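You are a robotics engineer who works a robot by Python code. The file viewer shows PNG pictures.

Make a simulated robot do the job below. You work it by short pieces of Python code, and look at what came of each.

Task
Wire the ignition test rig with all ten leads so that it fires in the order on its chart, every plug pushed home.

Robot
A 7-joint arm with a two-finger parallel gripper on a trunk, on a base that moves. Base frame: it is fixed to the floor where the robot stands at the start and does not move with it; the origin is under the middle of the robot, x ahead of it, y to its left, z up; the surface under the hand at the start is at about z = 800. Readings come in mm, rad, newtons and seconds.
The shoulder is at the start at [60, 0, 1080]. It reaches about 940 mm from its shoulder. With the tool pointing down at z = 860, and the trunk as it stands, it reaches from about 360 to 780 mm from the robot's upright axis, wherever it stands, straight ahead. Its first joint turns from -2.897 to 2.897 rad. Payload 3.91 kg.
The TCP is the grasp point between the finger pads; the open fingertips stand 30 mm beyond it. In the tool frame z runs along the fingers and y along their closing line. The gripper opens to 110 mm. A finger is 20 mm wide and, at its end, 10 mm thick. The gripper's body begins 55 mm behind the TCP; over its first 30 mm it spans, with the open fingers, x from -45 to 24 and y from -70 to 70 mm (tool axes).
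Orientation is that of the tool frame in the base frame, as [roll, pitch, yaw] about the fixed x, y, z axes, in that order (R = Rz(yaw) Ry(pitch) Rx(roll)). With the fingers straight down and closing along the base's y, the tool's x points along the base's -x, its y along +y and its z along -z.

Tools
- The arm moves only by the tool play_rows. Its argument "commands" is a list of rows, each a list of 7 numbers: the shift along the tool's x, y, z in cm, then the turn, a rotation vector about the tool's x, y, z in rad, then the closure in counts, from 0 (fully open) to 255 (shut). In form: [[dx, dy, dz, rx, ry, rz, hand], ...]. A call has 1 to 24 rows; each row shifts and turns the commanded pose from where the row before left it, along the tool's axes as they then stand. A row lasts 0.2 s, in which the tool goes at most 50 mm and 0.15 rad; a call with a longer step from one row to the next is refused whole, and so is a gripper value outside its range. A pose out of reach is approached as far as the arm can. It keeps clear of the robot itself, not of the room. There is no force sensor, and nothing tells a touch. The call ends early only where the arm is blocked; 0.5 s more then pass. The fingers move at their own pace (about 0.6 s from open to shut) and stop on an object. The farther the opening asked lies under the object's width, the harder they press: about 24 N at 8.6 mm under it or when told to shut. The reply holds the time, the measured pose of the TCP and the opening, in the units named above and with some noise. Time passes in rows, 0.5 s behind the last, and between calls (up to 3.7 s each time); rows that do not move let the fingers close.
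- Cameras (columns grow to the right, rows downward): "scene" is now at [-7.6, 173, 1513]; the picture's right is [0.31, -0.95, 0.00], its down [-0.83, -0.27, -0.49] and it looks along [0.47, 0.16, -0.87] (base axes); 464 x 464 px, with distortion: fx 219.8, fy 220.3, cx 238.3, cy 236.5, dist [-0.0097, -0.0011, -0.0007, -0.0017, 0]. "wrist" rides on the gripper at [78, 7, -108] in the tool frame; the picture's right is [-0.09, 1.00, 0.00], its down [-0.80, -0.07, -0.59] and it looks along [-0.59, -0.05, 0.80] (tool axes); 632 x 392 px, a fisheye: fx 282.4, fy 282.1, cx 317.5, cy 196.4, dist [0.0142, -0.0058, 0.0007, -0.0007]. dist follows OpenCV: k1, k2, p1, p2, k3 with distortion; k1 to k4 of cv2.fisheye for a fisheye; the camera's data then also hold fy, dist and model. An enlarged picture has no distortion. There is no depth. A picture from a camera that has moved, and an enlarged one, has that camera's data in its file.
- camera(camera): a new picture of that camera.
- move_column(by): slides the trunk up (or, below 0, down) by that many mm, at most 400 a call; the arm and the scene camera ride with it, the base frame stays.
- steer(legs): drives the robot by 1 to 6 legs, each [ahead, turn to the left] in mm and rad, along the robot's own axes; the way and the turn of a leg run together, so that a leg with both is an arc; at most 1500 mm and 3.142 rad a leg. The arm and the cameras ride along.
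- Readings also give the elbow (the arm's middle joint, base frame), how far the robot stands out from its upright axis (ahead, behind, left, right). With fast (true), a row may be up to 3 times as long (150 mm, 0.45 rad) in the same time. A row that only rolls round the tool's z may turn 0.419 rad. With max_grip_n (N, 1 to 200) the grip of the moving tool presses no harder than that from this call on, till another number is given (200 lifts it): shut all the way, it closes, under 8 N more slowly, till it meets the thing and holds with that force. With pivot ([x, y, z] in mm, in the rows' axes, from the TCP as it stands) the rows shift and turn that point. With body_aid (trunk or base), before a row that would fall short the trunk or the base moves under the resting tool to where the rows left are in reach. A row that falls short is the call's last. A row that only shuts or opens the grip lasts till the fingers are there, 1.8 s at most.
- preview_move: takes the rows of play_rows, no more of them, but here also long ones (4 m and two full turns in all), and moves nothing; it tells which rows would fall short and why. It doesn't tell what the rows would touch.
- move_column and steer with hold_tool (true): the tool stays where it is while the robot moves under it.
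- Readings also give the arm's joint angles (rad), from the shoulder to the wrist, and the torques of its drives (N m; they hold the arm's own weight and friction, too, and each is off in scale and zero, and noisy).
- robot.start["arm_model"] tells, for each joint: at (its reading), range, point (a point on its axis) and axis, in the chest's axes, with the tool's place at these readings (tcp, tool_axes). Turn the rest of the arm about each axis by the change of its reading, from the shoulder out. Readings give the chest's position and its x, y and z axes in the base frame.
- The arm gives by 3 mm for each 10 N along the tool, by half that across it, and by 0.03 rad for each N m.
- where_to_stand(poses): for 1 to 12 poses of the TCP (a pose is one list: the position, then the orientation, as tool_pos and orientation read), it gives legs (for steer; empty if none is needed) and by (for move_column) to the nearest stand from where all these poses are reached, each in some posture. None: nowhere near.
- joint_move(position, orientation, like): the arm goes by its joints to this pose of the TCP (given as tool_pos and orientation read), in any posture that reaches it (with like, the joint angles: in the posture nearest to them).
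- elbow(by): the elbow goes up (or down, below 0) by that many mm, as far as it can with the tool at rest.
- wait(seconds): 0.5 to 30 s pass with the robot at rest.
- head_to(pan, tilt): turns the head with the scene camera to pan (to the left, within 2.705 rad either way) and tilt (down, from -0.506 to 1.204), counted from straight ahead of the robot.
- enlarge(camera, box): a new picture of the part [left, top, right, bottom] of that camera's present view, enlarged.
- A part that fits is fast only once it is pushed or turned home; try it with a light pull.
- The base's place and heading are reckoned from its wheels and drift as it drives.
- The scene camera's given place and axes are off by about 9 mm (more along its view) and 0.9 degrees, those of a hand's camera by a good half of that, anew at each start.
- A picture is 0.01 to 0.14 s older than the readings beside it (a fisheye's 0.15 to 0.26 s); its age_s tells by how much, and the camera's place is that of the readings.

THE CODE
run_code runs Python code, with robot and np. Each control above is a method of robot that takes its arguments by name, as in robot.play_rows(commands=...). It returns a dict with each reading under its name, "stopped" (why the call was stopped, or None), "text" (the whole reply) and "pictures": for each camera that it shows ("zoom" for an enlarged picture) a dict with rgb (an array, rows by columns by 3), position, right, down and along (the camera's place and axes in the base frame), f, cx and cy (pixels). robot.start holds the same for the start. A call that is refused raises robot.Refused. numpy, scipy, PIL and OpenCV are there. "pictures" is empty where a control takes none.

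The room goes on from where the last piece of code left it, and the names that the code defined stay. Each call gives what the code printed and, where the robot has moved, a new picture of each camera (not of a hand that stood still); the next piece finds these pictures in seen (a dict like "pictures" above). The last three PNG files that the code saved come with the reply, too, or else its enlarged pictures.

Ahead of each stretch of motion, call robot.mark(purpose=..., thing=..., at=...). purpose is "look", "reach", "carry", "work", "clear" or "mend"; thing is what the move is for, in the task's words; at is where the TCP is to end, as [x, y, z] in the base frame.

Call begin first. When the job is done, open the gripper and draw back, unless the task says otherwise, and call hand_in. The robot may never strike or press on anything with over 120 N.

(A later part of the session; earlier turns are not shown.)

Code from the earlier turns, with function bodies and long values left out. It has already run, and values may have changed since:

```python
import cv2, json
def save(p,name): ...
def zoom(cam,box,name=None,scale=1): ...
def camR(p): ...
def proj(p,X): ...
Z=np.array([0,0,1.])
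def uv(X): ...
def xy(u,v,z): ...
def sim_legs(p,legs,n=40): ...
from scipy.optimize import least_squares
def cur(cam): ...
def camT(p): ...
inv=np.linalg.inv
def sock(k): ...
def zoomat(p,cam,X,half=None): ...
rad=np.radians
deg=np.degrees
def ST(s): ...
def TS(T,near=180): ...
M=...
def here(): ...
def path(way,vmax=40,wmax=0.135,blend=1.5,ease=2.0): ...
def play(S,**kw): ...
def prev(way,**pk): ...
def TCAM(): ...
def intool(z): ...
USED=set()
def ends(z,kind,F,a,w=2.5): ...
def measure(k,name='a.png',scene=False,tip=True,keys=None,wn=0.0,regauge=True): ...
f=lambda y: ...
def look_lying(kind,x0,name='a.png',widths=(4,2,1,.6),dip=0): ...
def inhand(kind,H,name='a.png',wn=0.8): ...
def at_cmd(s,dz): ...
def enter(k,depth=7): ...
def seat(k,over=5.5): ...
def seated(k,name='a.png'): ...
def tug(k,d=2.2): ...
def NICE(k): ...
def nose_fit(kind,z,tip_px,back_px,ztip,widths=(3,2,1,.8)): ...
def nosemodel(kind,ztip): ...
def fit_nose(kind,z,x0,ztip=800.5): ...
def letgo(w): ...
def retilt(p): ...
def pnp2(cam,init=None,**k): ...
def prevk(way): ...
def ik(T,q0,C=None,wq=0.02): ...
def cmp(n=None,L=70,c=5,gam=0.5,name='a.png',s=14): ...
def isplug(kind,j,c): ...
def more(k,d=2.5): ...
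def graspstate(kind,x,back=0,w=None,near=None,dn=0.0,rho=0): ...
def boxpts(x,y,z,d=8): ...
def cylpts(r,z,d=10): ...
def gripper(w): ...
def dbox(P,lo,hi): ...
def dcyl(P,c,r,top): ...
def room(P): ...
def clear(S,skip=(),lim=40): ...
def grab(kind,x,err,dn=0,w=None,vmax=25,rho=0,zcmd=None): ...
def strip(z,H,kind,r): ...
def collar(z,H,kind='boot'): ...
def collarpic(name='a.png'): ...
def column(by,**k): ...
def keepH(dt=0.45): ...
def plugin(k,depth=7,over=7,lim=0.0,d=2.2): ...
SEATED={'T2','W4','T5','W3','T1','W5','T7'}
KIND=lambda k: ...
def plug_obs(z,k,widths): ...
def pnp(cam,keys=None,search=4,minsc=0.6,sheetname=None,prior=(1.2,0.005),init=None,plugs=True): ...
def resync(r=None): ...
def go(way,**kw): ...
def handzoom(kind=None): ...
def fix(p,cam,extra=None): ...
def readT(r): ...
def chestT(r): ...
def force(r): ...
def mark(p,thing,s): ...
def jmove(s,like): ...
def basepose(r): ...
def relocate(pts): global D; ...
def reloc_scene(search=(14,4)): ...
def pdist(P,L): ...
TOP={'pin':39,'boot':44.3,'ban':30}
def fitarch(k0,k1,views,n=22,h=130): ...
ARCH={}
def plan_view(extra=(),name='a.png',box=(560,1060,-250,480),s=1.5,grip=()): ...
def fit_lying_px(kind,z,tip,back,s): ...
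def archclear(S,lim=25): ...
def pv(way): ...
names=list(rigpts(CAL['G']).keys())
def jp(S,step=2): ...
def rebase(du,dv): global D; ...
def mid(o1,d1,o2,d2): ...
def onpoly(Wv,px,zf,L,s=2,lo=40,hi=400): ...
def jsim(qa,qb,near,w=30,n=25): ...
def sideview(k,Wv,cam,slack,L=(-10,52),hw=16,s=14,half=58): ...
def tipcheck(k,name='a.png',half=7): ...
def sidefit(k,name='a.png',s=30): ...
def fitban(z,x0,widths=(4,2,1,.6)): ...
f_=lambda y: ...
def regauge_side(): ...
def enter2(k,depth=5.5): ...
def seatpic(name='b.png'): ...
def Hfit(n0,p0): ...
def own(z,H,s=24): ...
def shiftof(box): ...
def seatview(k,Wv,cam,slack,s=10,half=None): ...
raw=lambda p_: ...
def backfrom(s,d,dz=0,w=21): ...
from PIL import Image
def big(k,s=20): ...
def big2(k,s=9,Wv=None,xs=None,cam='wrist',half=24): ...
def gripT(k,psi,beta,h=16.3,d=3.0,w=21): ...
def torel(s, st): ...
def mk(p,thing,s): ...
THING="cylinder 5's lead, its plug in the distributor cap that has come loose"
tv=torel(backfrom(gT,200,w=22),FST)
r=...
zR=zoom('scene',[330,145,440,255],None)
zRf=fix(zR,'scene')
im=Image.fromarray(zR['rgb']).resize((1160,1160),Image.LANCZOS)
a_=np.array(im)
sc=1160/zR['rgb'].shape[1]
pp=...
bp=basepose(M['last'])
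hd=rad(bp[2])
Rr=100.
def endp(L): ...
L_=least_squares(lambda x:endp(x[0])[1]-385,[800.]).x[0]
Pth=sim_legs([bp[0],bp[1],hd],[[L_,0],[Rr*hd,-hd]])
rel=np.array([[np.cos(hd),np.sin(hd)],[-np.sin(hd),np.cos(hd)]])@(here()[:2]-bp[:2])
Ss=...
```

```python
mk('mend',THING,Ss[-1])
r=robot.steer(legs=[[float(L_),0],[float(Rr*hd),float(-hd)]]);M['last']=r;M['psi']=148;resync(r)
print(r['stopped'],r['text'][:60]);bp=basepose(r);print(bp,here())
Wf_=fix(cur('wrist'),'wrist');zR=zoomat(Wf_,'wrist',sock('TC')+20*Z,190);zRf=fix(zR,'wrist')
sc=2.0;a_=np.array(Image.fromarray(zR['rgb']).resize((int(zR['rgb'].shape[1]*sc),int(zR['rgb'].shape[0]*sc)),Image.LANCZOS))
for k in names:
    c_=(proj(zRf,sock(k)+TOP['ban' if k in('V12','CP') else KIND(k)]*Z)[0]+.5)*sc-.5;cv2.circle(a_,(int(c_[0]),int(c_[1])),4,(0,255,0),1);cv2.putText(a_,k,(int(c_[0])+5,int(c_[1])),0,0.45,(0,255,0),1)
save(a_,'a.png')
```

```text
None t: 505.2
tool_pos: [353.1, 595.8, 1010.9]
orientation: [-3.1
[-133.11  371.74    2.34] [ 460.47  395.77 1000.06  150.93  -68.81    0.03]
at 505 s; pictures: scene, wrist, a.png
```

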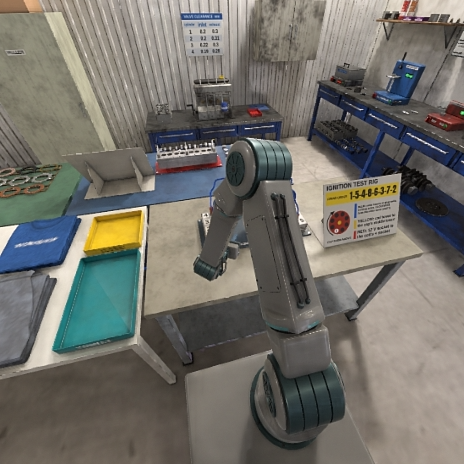

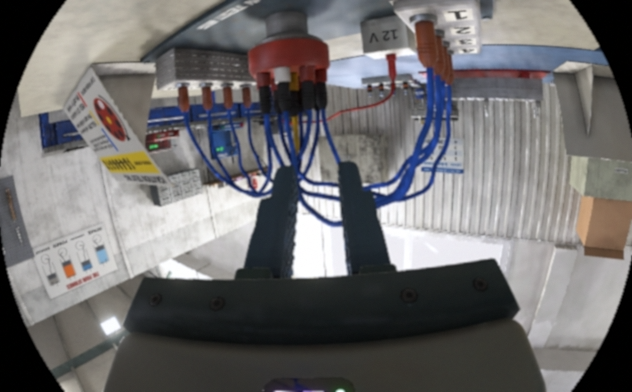

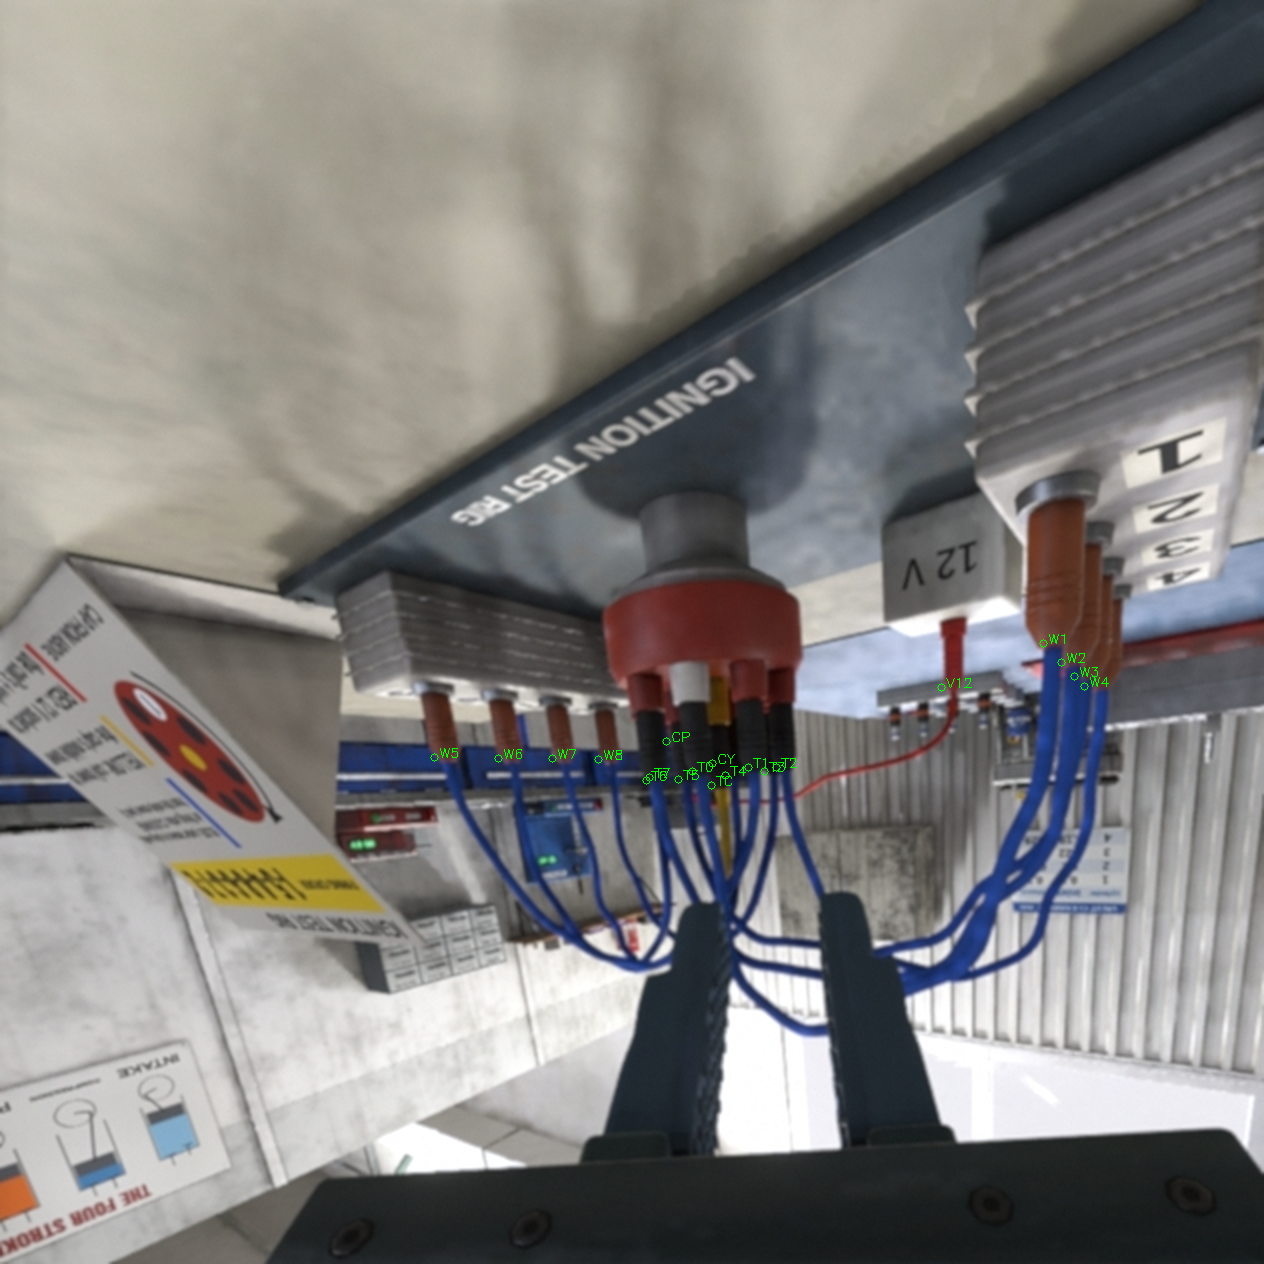

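```python
pp={'W1':(1052,647),'W4':(1101,686),'W5':(450,760),'W6':(511,760),'W7':(564,760),'W8':(611,762),'V12':(953,690),'T0':(702,778),'T1':(756,775),'T7':(655,783),'T2':(787,773)}
relocate([(zR,'wrist',(np.array(px)+.5)/2.0-.5,sock(k)+TOP['ban' if k=='V12' else KIND(k)]*Z) for k,px in pp.items()]);resync(M['last'])
if 'T1' not in USED: USED.append('T1') if isinstance(USED,list) else USED.add('T1')
print(SEATED)
KF=['T0','T7','T2','W1','W5','W6','W7','W8','V12','W2']
for it in range(2):
    Wv,xs=pnp2('wrist',keys=[k for k in KF if k!='V12'])
tl=[big2(k,s=14,Wv=Wv,xs=xs,half=26)[100:800] for k in('T7','T0','T1','T2')]
save(np.hstack(tl),'a.png')
z=fix(zoomat(Wv,'wrist',sock('TC')+10*Z,42),'wrist',xs);im=z['rgb'][::-1,::-1].astype(np.float32);im=(255*(im/255.)**0.55).astype(np.uint8)
save(cv2.resize(im,None,fx=1.8,fy=1.8,interpolation=cv2.INTER_CUBIC),'b.png')
print(here(),basepose(M['last']))
```

```text
drift [-3.06 -4.9 ] -0.0226 res [2.   2.28 2.16 1.77 1.54 2.82 2.52 3.61 4.31 4.16 3.58]
{'W4', 'W3', 'CY', 'T1', 'W5', 'W7', 'W6', 'W2', 'TC', 'W1', 'T2', 'T0', 'T6', 'T3', 'W8', 'T5', 'T4', 'T7'}
pnp wrist ['t0', 't2', 'w1', 'w6', 'w7', 'w8'] med 0.20 max 0.34 slack [ 1.75 -1.57  2.09] [ 7.14 -4.76 -0.02]
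pnp wrist ['t0', 't2', 'w1', 'w5', 'w6', 'w7', 'w8'] med 0.22 max 0.36 slack [ 1.89 -1.59  2.36] [ 7.42 -4.82 -0.58]
[ 459.98  396.23 1000.06  149.64  -68.81    0.03] [-133.99  385.64    1.04]
at 505 s; pictures: a.png, b.png
```

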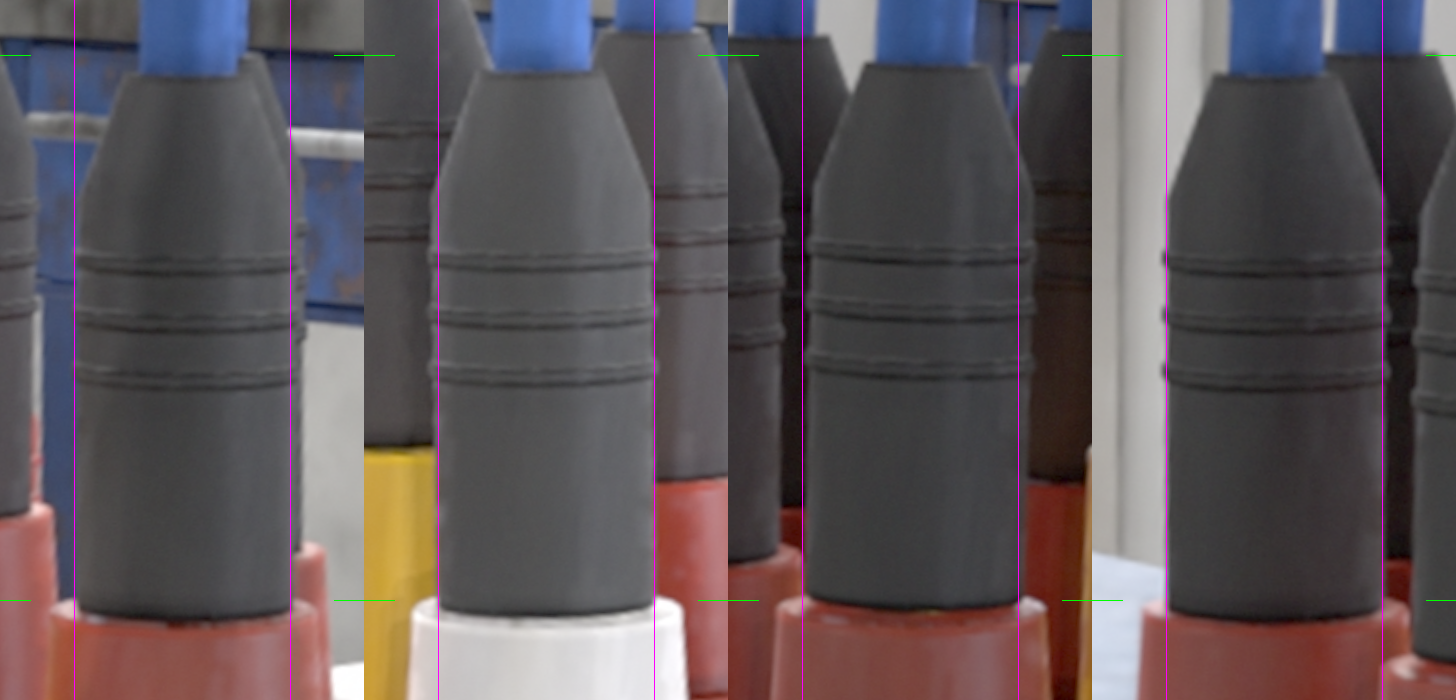

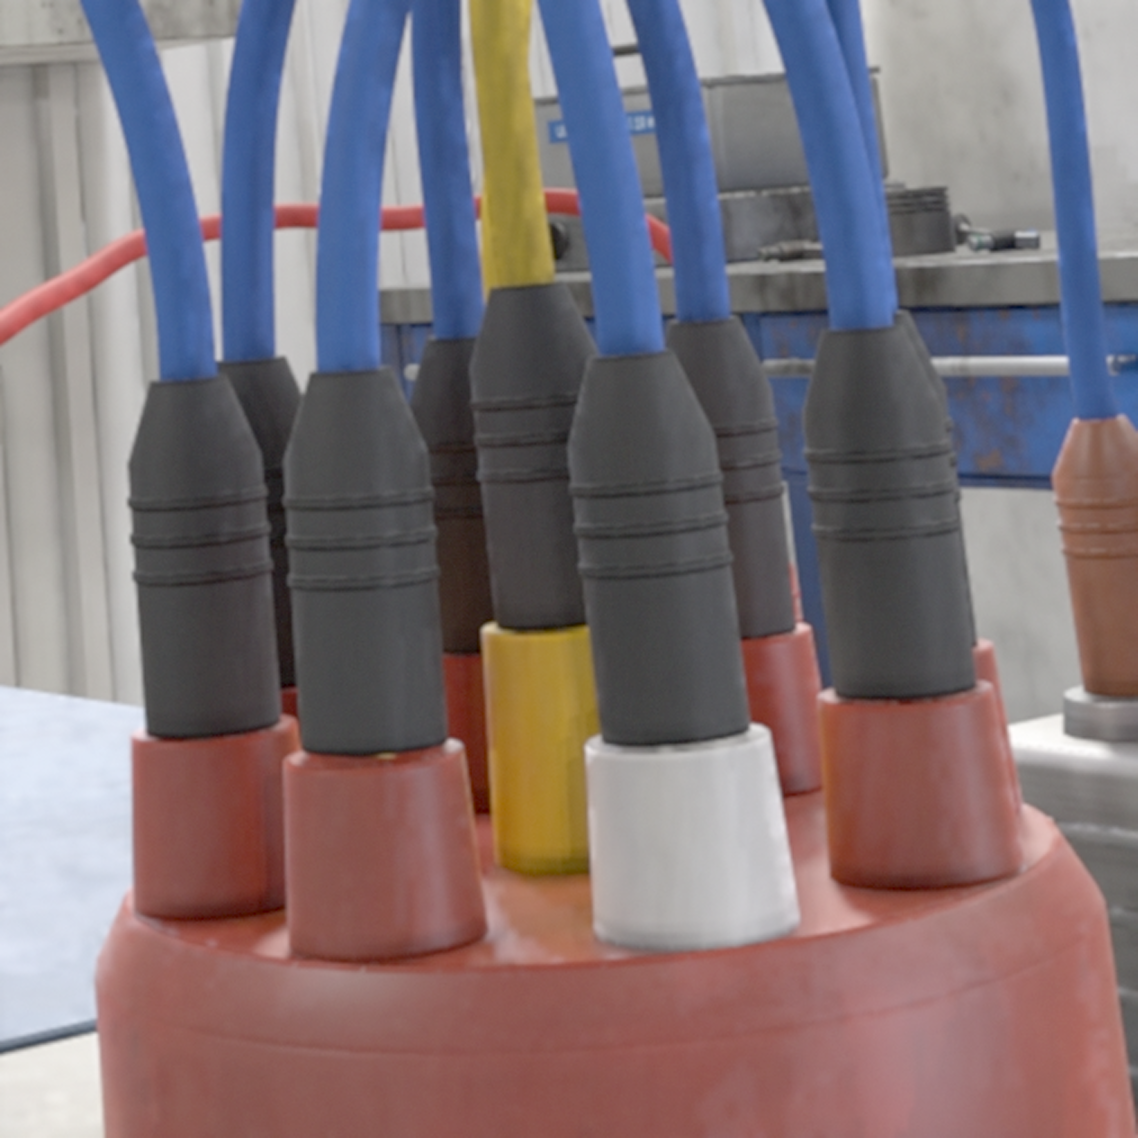

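```python
z=fix(zoomat(Wv,'wrist',xy(640,300,1000),130),'wrist',xs);sc=1.8
a_=cv2.resize((255*(z['rgb']/255.)**0.7).astype(np.uint8),None,fx=sc,fy=sc,interpolation=cv2.INTER_CUBIC)
cols={'T0':(255,0,0),'T7':(0,255,0),'T5':(255,255,0),'T2':(255,0,255),'T1':(0,255,255)}
for k,P in ARCH.items():
    if k[0] in cols:
        for q_ in (proj(z,np.array([xy(*q) for q in P]))+.5)*sc-.5: cv2.circle(a_,(int(q_[0]),int(q_[1])),3,cols[k[0]],-1)
save(a_[::-1,::-1].copy(),'a.png')
Tt=camT(Wv)@inv(TCAM());dev_=TS(Tt,M['psi'])-here();print('tool-cmd',dev_)
gT=gripT('T1',148,-69,h=19.5,d=6,w=21)
USED.remove('T1');own_=ARCH.pop(('T1','W5'))
S_=path([backfrom(gT,120),gT]);clear(S_,lim=45);archclear(S_,lim=45)
ARCH[('T1','W5')]=own_;archclear(S_[-1:],lim=45)
USED.append('T1') if isinstance(USED,list) else USED.add('T1')
prev([backfrom(gT,120),gT,gT-[0,0,12,0,0,0,0]])
```

```text
tool-cmd [ 3.02  0.04 -1.71 -0.32  0.3  -0.06]
clearances {'fingers-cap': (28, 7), 'fingers-towers': (10, 7), 'fingers-plugs': (3, 6)}
arches {'body-T0': (24, 5), 'fingers-T0': (8, 6), 'fingers-T2': (17, 7), 'fingers-T7': (36, 7), 'wrist-T0': (39, 7), 'fingers-TC': (27, 7)}
arches {'fingers-T2': (17, 0), 'fingers-T7': (36, 0), 'fingers-T0': (8, 0), 'body-T0': (28, 0), 'wrist-T0': (39, 0), 'fingers-TC': (27, 0), 'fingers-T1': (9, 0)}
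9 every row is in reach
at 505 s; pictures: scene, wrist, a.png
```

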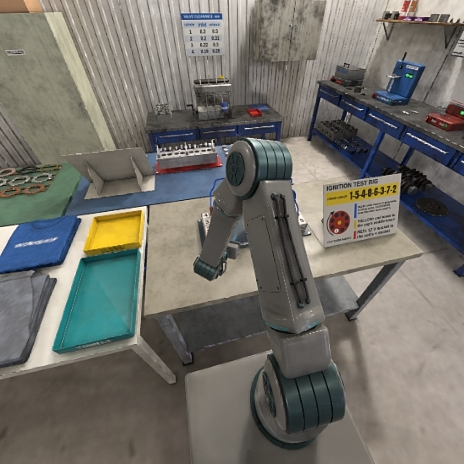

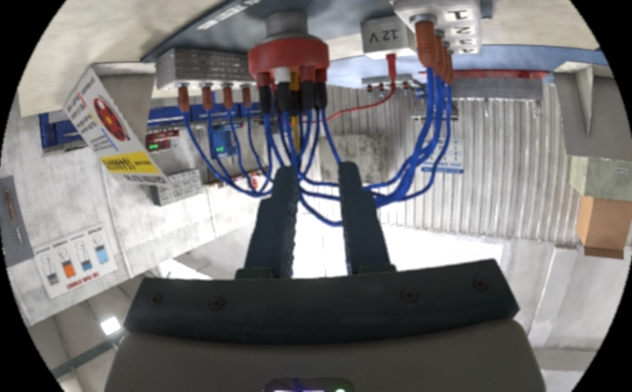

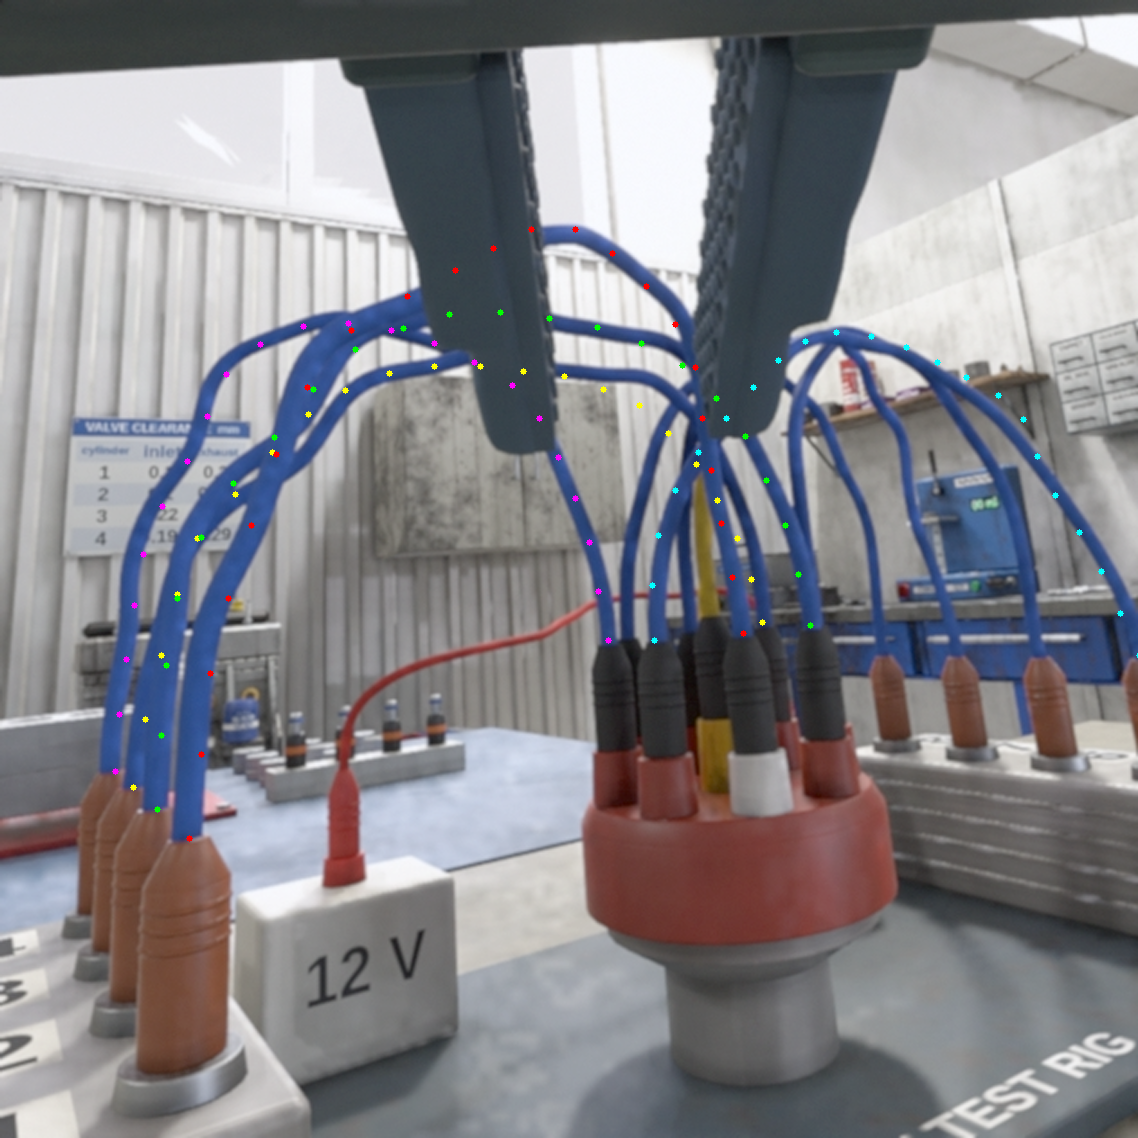

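```python
cor=np.r_[dev_[:3],0,0,0,0]
mk('mend',THING,gT-cor)
r=go([backfrom(gT,130)-cor,backfrom(gT,26)-cor],vmax=35)
print('F',force(r))
Wv,xs=pnp2('wrist',keys=['T0','T7','T2','W5','W6','W7','W8','T6','T5','TC'],init=xs)
Tt=camT(Wv)@inv(TCAM());dev_=TS(Tt,M['psi'])-here();print('tool-cmd',dev_)
z=fix(zoomat(Wv,'wrist',sock('T1')+20*Z,60),'wrist',xs);im=(255*(z['rgb']/255.)**0.55).astype(np.uint8);sc=1.6
im=cv2.resize(im,None,fx=sc,fy=sc,interpolation=cv2.INTER_CUBIC)
for k in('T0','T1','T2'):
    for h_ in(0,38.9):
        q_=(proj(z,sock(k)+h_*Z)[0]+.5)*sc-.5;cv2.circle(im,(int(q_[0]),int(q_[1])),3,(0,255,0),-1)
for sg_ in(-1,1):
    for xx in(-10,0,10):
        q_=(proj(z,(Tt@[xx,sg_*r['width']/2,30,1])[:3])[0]+.5)*sc-.5;cv2.circle(im,(int(q_[0]),int(q_[1])),3,(255,255,0),-1)
save(im[::-1,::-1].copy(),'a.png')
print('T1 axis at grip height in tool frame',(inv(Tt)@np.r_[sock('T1')+21*Z,1])[:3])
```

```text
rows 8 cmd [625.33 284.44 941.28 148.   -69.     0.  ] meas-cmd [-1.3  -2.05  1.43  0.07  0.07  0.24] w 22.2 q [ 0.18  1.03  0.25  1.72  0.69 -0.99 -0.46] chest z 1163.7
F [-2.62  0.24  1.73]
pnp wrist ['t0', 't7', 't6', 't5'] med 0.27 max 0.94 slack [-4.05  1.79 -1.39] [15.66 10.91 -4.98]
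tool-cmd [-2.31 -2.   -0.91  0.61  0.91  0.62]
T1 axis at grip height in tool frame [-0.16  4.41 53.39]
at 507 s; pictures: scene, wrist, a.png
```

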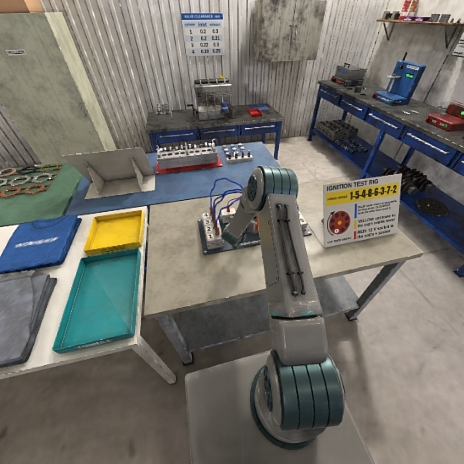

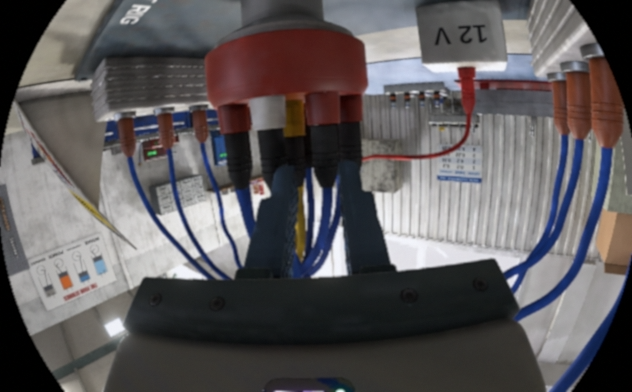

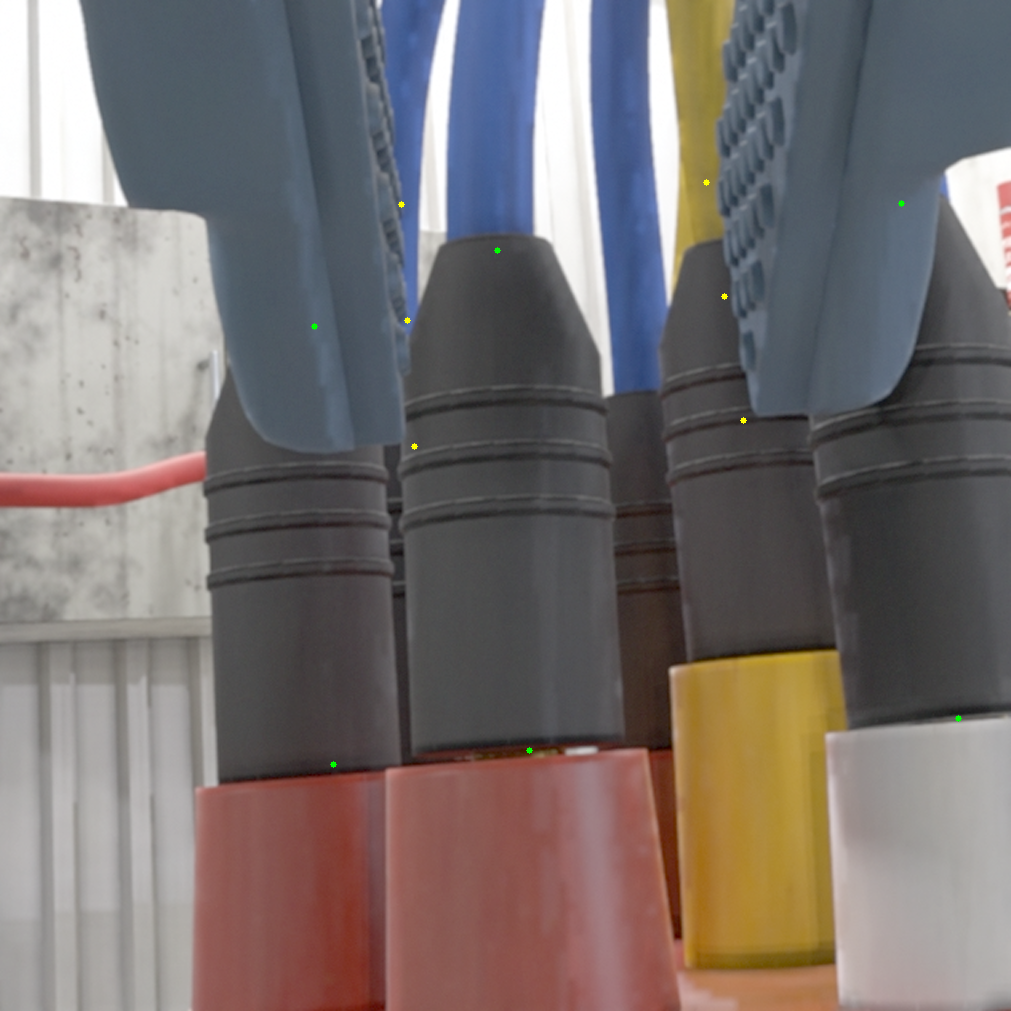

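```python
Wv,xs=pnp2('wrist',keys=['T0','T7','T2','T3','T4','W2','W3','W4','W5','W6','W7','W8','T6','T5','TC'],init=np.zeros(6))
Tt=camT(Wv)@inv(TCAM());dev_=TS(Tt,M['psi'])-here();print('tool-cmd',dev_,'T1 in tool',(inv(Tt)@np.r_[sock('T1')+21*Z,1])[:3])
# direct: plug edges at its foot, in the tool frame
Hh,Ww=im.shape[:2]
def rayT(px):
    u_=(Ww-1-px[0]+.5)/sc-.5;v_=(Hh-1-px[1]+.5)/sc-.5
    d_=np.array([(u_-z['cx'])/z['f'],(v_-z['cy'])/z['f'],1]);d_=camR(z)@d_;d_/=np.linalg.norm(d_)
    Tc=camT(fix(cur_w,'wrist',xs_old));return TCAM()[:3,:3]@Tc[:3,:3].T@d_
cur_w=cur('wrist');xs_old=np.array([-4.05,1.79,-1.39,.01566,.01091,-.00498])
o_=TCAM()[:3,3];up=Tt[:3,:3].T@Z
for nm_,(a1,a2,rad_) in {'plug foot':((410,748),(624,735),7.7),'tower top':((386,770),(646,748),9.4),'plug mid':((404,560),(616,548),7.7)}.items():
    d1,d2=rayT(a1),rayT(a2);th=np.arccos(d1@d2);c_=(d1+d2)/np.linalg.norm(d1+d2);X_=o_+c_*rad_/np.sin(th/2)
    print(nm_,X_,'range',rad_/np.sin(th/2))
print('model: tower top in tool',(inv(Tt)@np.r_[sock('T1'),1])[:3],'range',np.linalg.norm(sock('T1')-Wv['position']),'up',up)
```

```text
pnp wrist ['t0', 't7', 't2', 'w2', 'w4', 'w5', 't6', 't5'] med 0.23 max 1.84 slack [-1.76 -1.03  3.97] [ 5.83 -8.77 -3.94]
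tool-cmd [ 1.93 -5.78 -0.76 -0.51  0.42  0.29] T1 in tool [ 2.28  5.7  48.15]
plug foot [22.15  5.52 52.5 ] range 166.93373014551955
tower top [22.91  5.67 53.84] range 167.8945237321256
plug mid [10.57  5.03 45.91] range 165.70924535477334
model: tower top in tool [21.83  5.8  55.82] range 170.12788249225264 up [-0.93 -0.01 -0.37]
at 507 s; pictures: 6975_zoom.png, 6976_zoom.png, 6977_zoom.png
```

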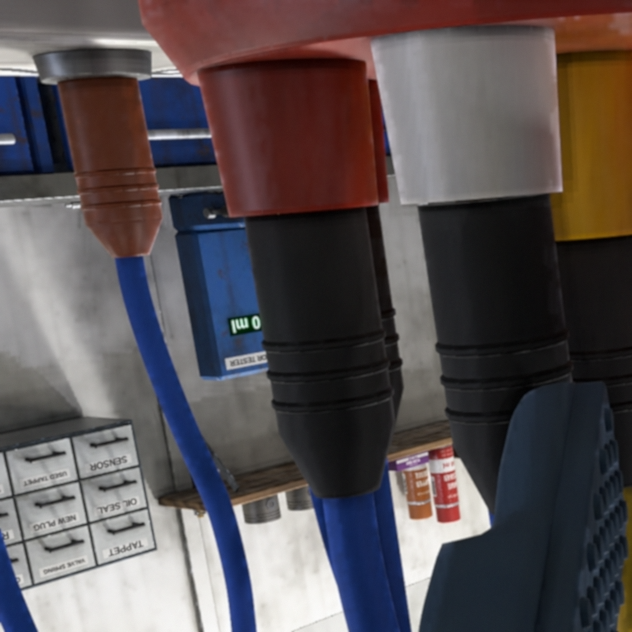

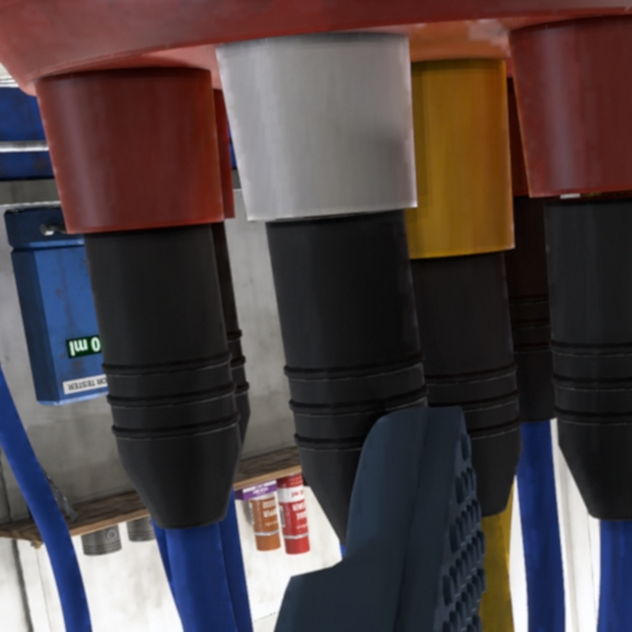

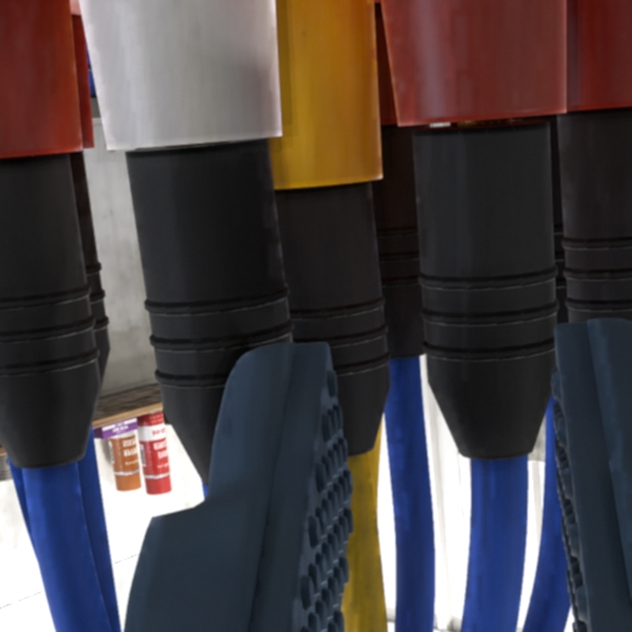

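```python
Xn=np.array([22.5,5.6,54.6]);Xt=(inv(ST(gT))@np.r_[sock('T1'),1])[:3];dT=Xn-Xt;print(Xt,dT)
Rm_=M['T'][:3,:3];h_=np.r_[here(),21]
a1=h_.copy();a1[:3]+=uv(Rm_@[dT[0],dT[1]+0.3,0]);gC=h_.copy();gC[:3]+=uv(Rm_@dT);print(a1,gC)
mk('mend',THING,gC)
Sq=np.array([h_+(a1-h_)*.6,a1,a1+(gC-a1)*.1,a1+(gC-a1)*.45,a1+(gC-a1)*.8,gC])
r=play(Sq);print('F',force(r))
def look(name='a.png',half=60,sc_=1.6):
    Wt=intool(cur('wrist'));zz_=zoomat(Wt,'wrist',Xt+np.array([-0.93,0,-.37])*16,half)
    im_=cv2.resize((255*(zz_['rgb']/255.)**0.55).astype(np.uint8),None,fx=sc_,fy=sc_,interpolation=cv2.INTER_CUBIC)[::-1,::-1].copy()
    if name: save(im_,name)
    return zz_,im_
zl,iml=look()
```

```text
[20.36  0.   31.39] [ 2.14  5.6  23.21]
[627.81 289.85 939.28 148.   -69.     0.    21.  ] [646.03 278.12 930.96 148.   -69.     0.    21.  ]
rows 6 cmd [646.03 278.12 930.96 148.   -69.     0.  ] meas-cmd [-0.07 -0.44  0.55  0.02  0.07  0.24] w 22.2 q [ 0.19  1.09  0.26  1.63  0.69 -0.96 -0.5 ] chest z 1163.5
F [ 1.61 -0.59 -0.68]
at 509 s; pictures: scene, wrist, a.png
```

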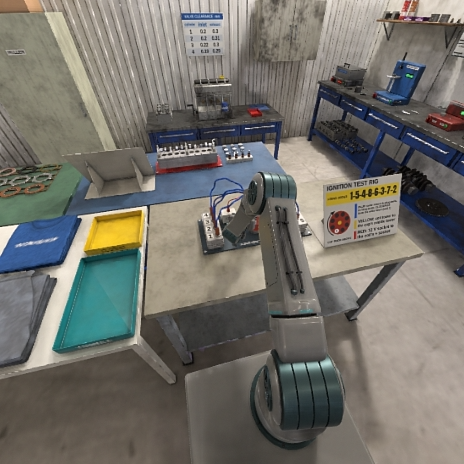

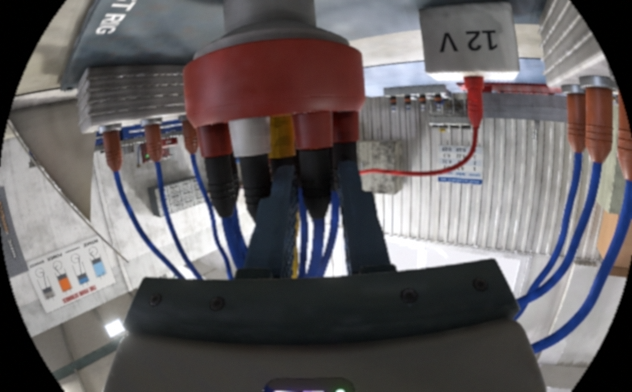

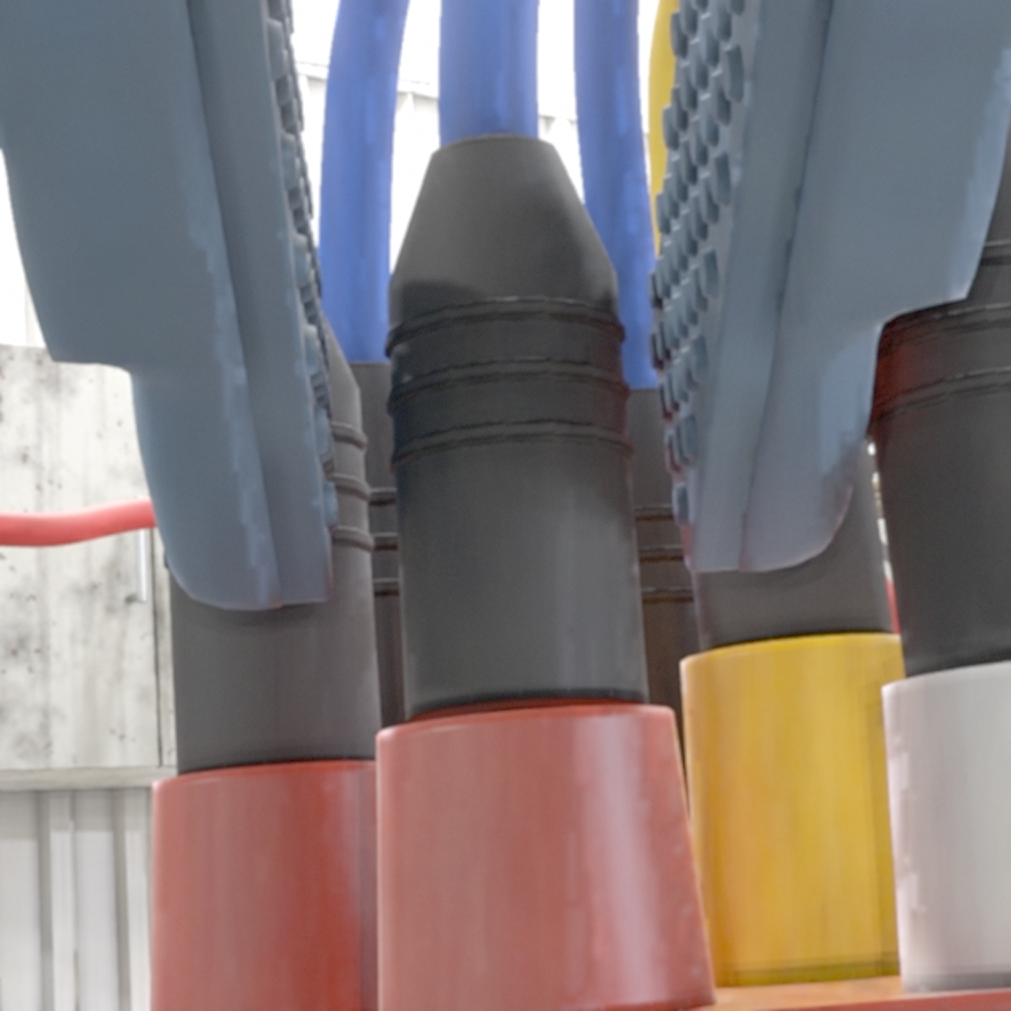

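```python
g1=gC.copy();g1[:3]+=uv(M['T'][:3,:3]@[0,-0.4,0]);g1[6]=22;g2_=g1.copy();g2_[6]=0
mark('work',"press cylinder 5's plug home in the distributor cap",g2_-[0,0,9,0,0,0,0])
r=play(np.array([g1,g2_]));F0_=force(r);zfree=TS(readT(r),M['psi'])[2];print('F',F0_,zfree)
zl,im0=look(None,sc_=1.0)
r=play(np.array([g2_-[0,0,d_,0,0,0,0] for d_ in(3.5,7,9)]));print('F',force(r),TS(readT(r),M['psi'])[2])
zl,im1=look(None,sc_=1.0);save(np.hstack([im0,im1]),'a.png')
```

```text
rows 2 cmd [645.81 277.78 930.96 148.   -69.     0.  ] meas-cmd [ 0.5   0.61  0.41  0.17 -0.04  0.16] w 15.0 q [ 0.2   1.09  0.26  1.63  0.69 -0.96 -0.49] chest z 1163.5
F [-0.69  0.82  1.93] 931.3695178348779
rows 3 cmd [645.81 277.78 921.96 148.   -69.     0.  ] meas-cmd [ 0.47  0.22  7.44  0.03 -1.13 -0.07] w 15.0 q [ 0.19  1.1   0.25  1.62  0.68 -0.98 -0.47] chest z 1163.4
F [-2.89  0.48 17.28] 929.4034675121253
at 511 s; pictures: scene, wrist, a.png
```

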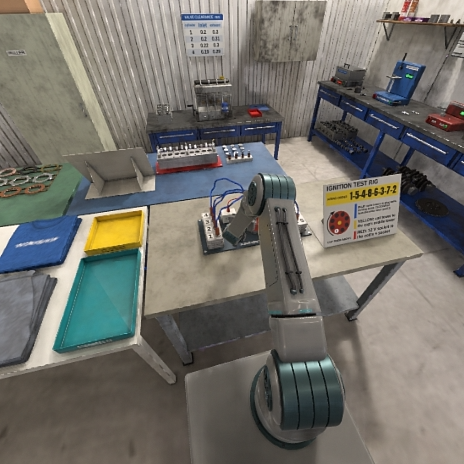

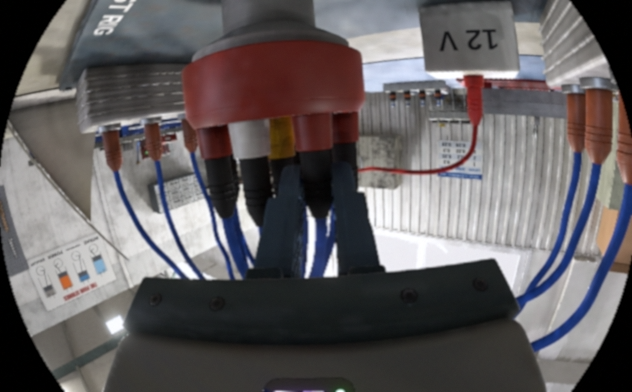

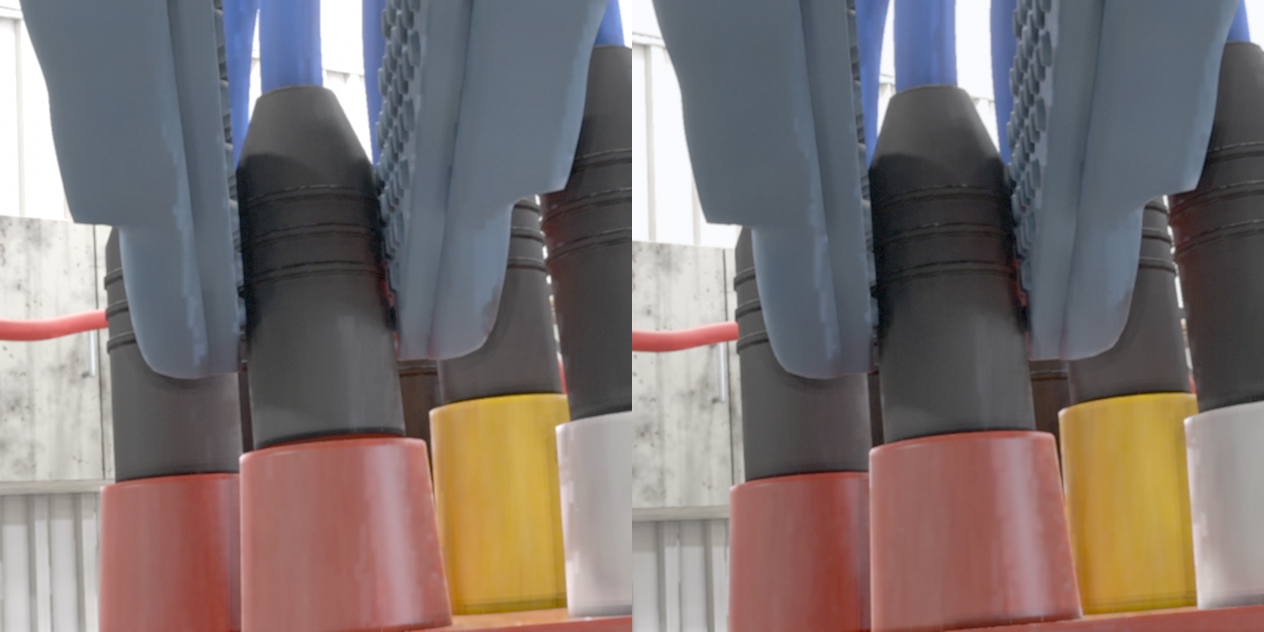

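```python
tp_=g2_.copy();tp_[2]=932.6
mark('work',"light pull on cylinder 5's plug in the distributor cap",tp_)
r=play(np.array([np.r_[tp_[:2],928.5,tp_[3:]],tp_]));print('F',force(r),TS(readT(r),M['psi'])[2])
zl,im2=look(None,sc_=1.0);save(np.hstack([im0,im1,im2]),'a.png')
```

```text
rows 2 cmd [645.81 277.78 932.6  148.   -69.     0.  ] meas-cmd [-0.95 -1.26 -0.63  0.15 -0.04  0.05] w 15.0 q [ 0.19  1.08  0.25  1.63  0.69 -0.96 -0.48] chest z 1163.2
F [ 0.92  1.11 -1.73] 931.9692445953251
at 511 s; pictures: scene, wrist, a.png
```

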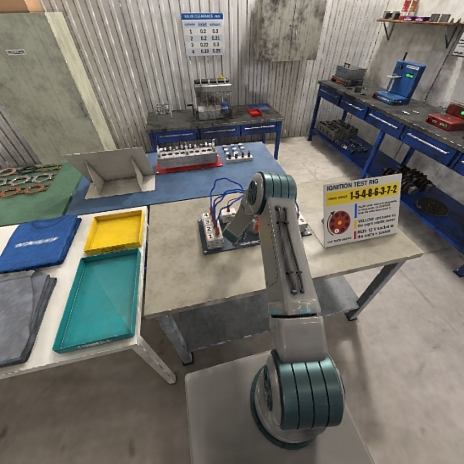

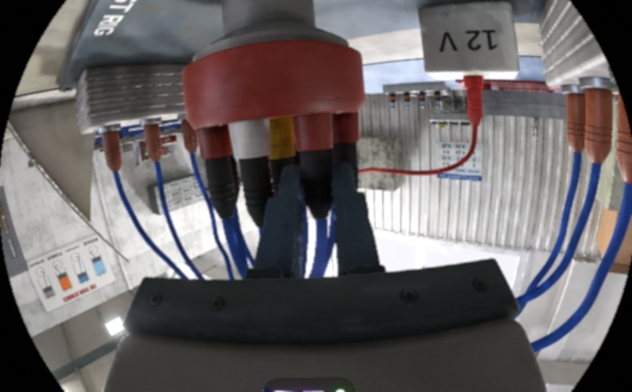

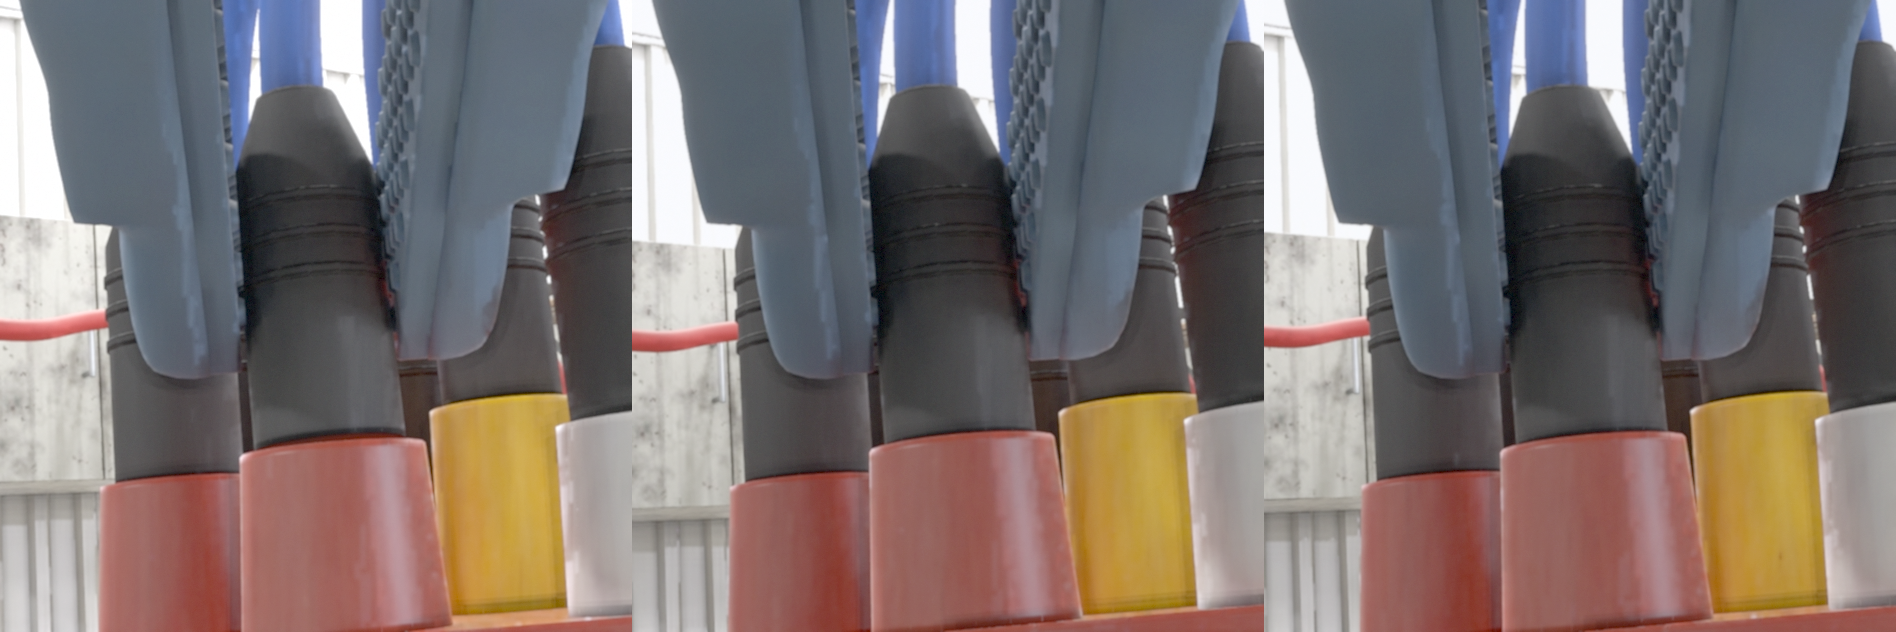

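```python
tp_[2]=934.3
r=play(np.array([tp_]));print('F',force(r),TS(readT(r),M['psi'])[2])
zl,im3=look(None,sc_=1.0);save(np.hstack([im0,im1,im3]),'a.png')
```

```text
rows 1 cmd [645.81 277.78 934.3  148.   -69.     0.  ] meas-cmd [-0.67 -1.38 -2.25  0.05  0.42  0.14] w 15.0 q [ 0.19  1.08  0.25  1.63  0.7  -0.95 -0.49] chest z 1163.1
F [ 1.24  0.3  -8.62] 932.0456709508064
at 512 s; pictures: scene, wrist, a.png
```

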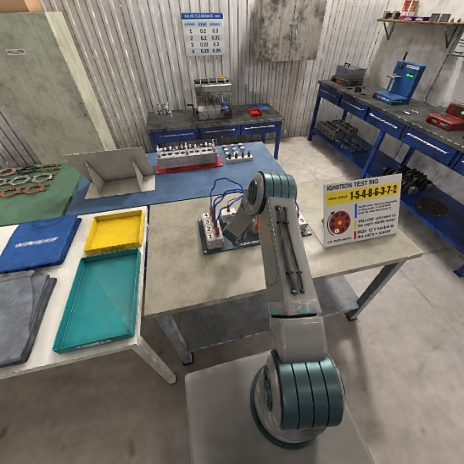

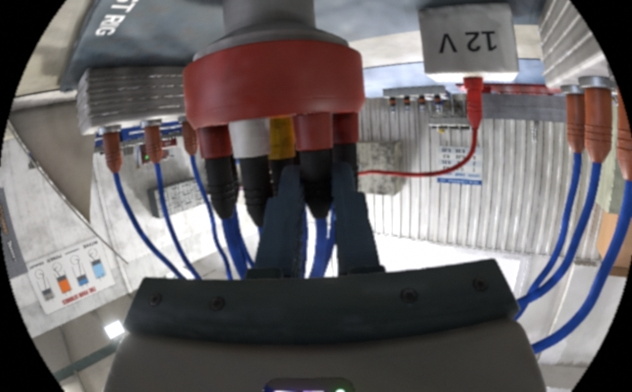

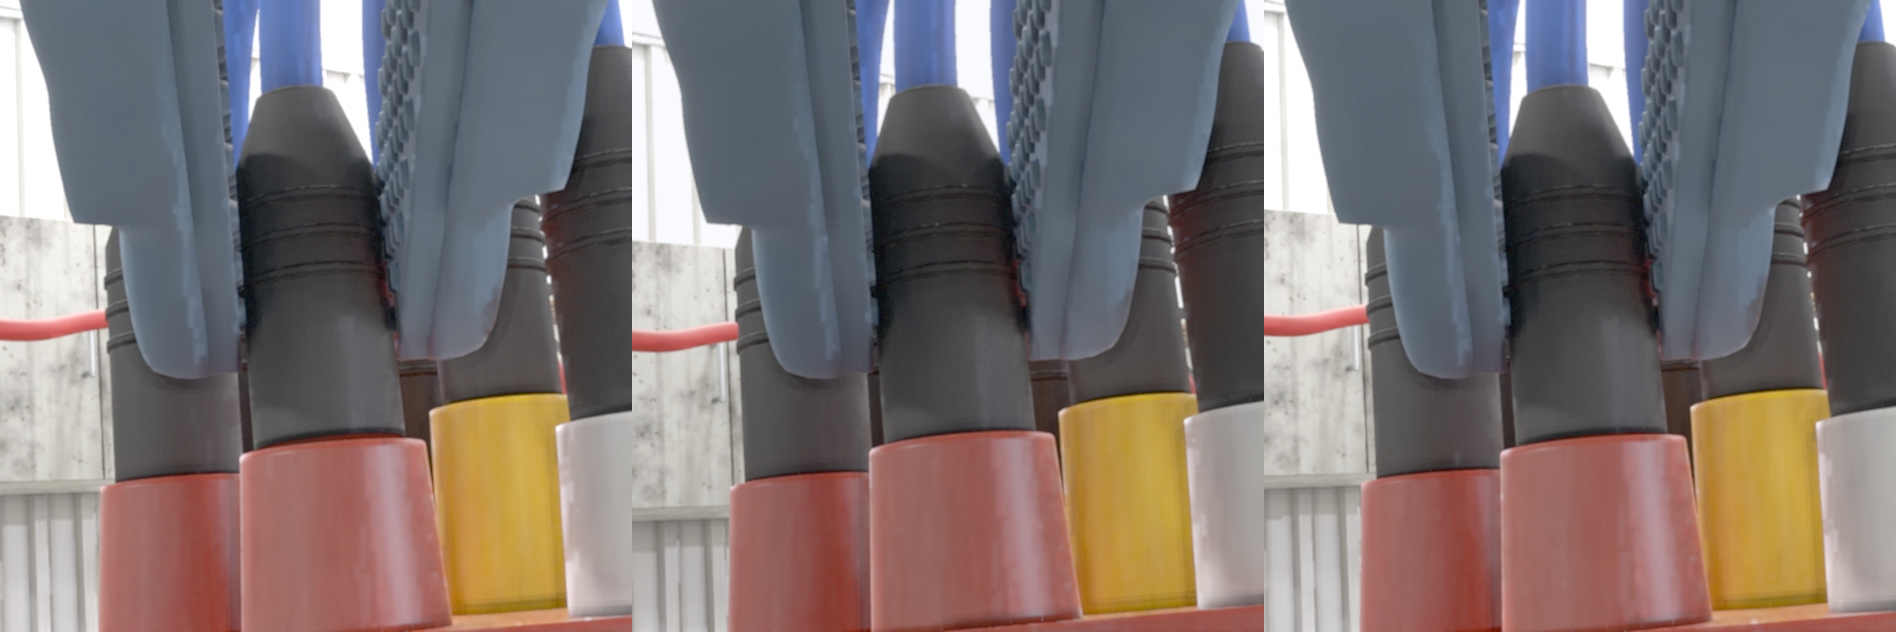

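```python
rl=tp_.copy();rl[2]=928.6;ro=rl.copy();ro[2]=930.2;ro[6]=21
endS=backfrom(ro,215,w=100)
mark('clear',"cylinder 5's plug in the distributor cap",endS)
r=play(np.array([rl,ro,ro]));print('F',force(r),r['width'])
if r['width']>19:
    r=go([backfrom(ro,30)],vmax=20);print('F',force(r))
    Wt=intool(cur('wrist'));zz_=zoomat(Wt,'wrist',Xt+np.array([-0.93,0,-.37])*16+[0,-6,30],60)
    save(cv2.resize((255*(zz_['rgb']/255.)**0.55).astype(np.uint8),None,fx=1.6,fy=1.6,interpolation=cv2.INTER_CUBIC)[::-1,::-1].copy(),'a.png')
```

```text
rows 3 cmd [645.81 277.78 930.2  148.   -69.     0.  ] meas-cmd [-0.69 -1.8   0.1   0.03 -0.1  -0.03] w 20.7 q [ 0.19  1.09  0.25  1.63  0.69 -0.96 -0.48] chest z 1163.3
F [-3.21  0.17  2.21] 20.7
rows 4 cmd [622.06 292.62 940.95 148.   -69.     0.  ] meas-cmd [ 1.24 -0.98  2.35  0.03 -0.1  -0.03] w 20.7 q [ 0.18  1.03  0.26  1.73  0.7  -1.01 -0.45] chest z 1163.3
F [-1.98 -0.01  1.45]
at 515 s; pictures: scene, wrist, a.png
```

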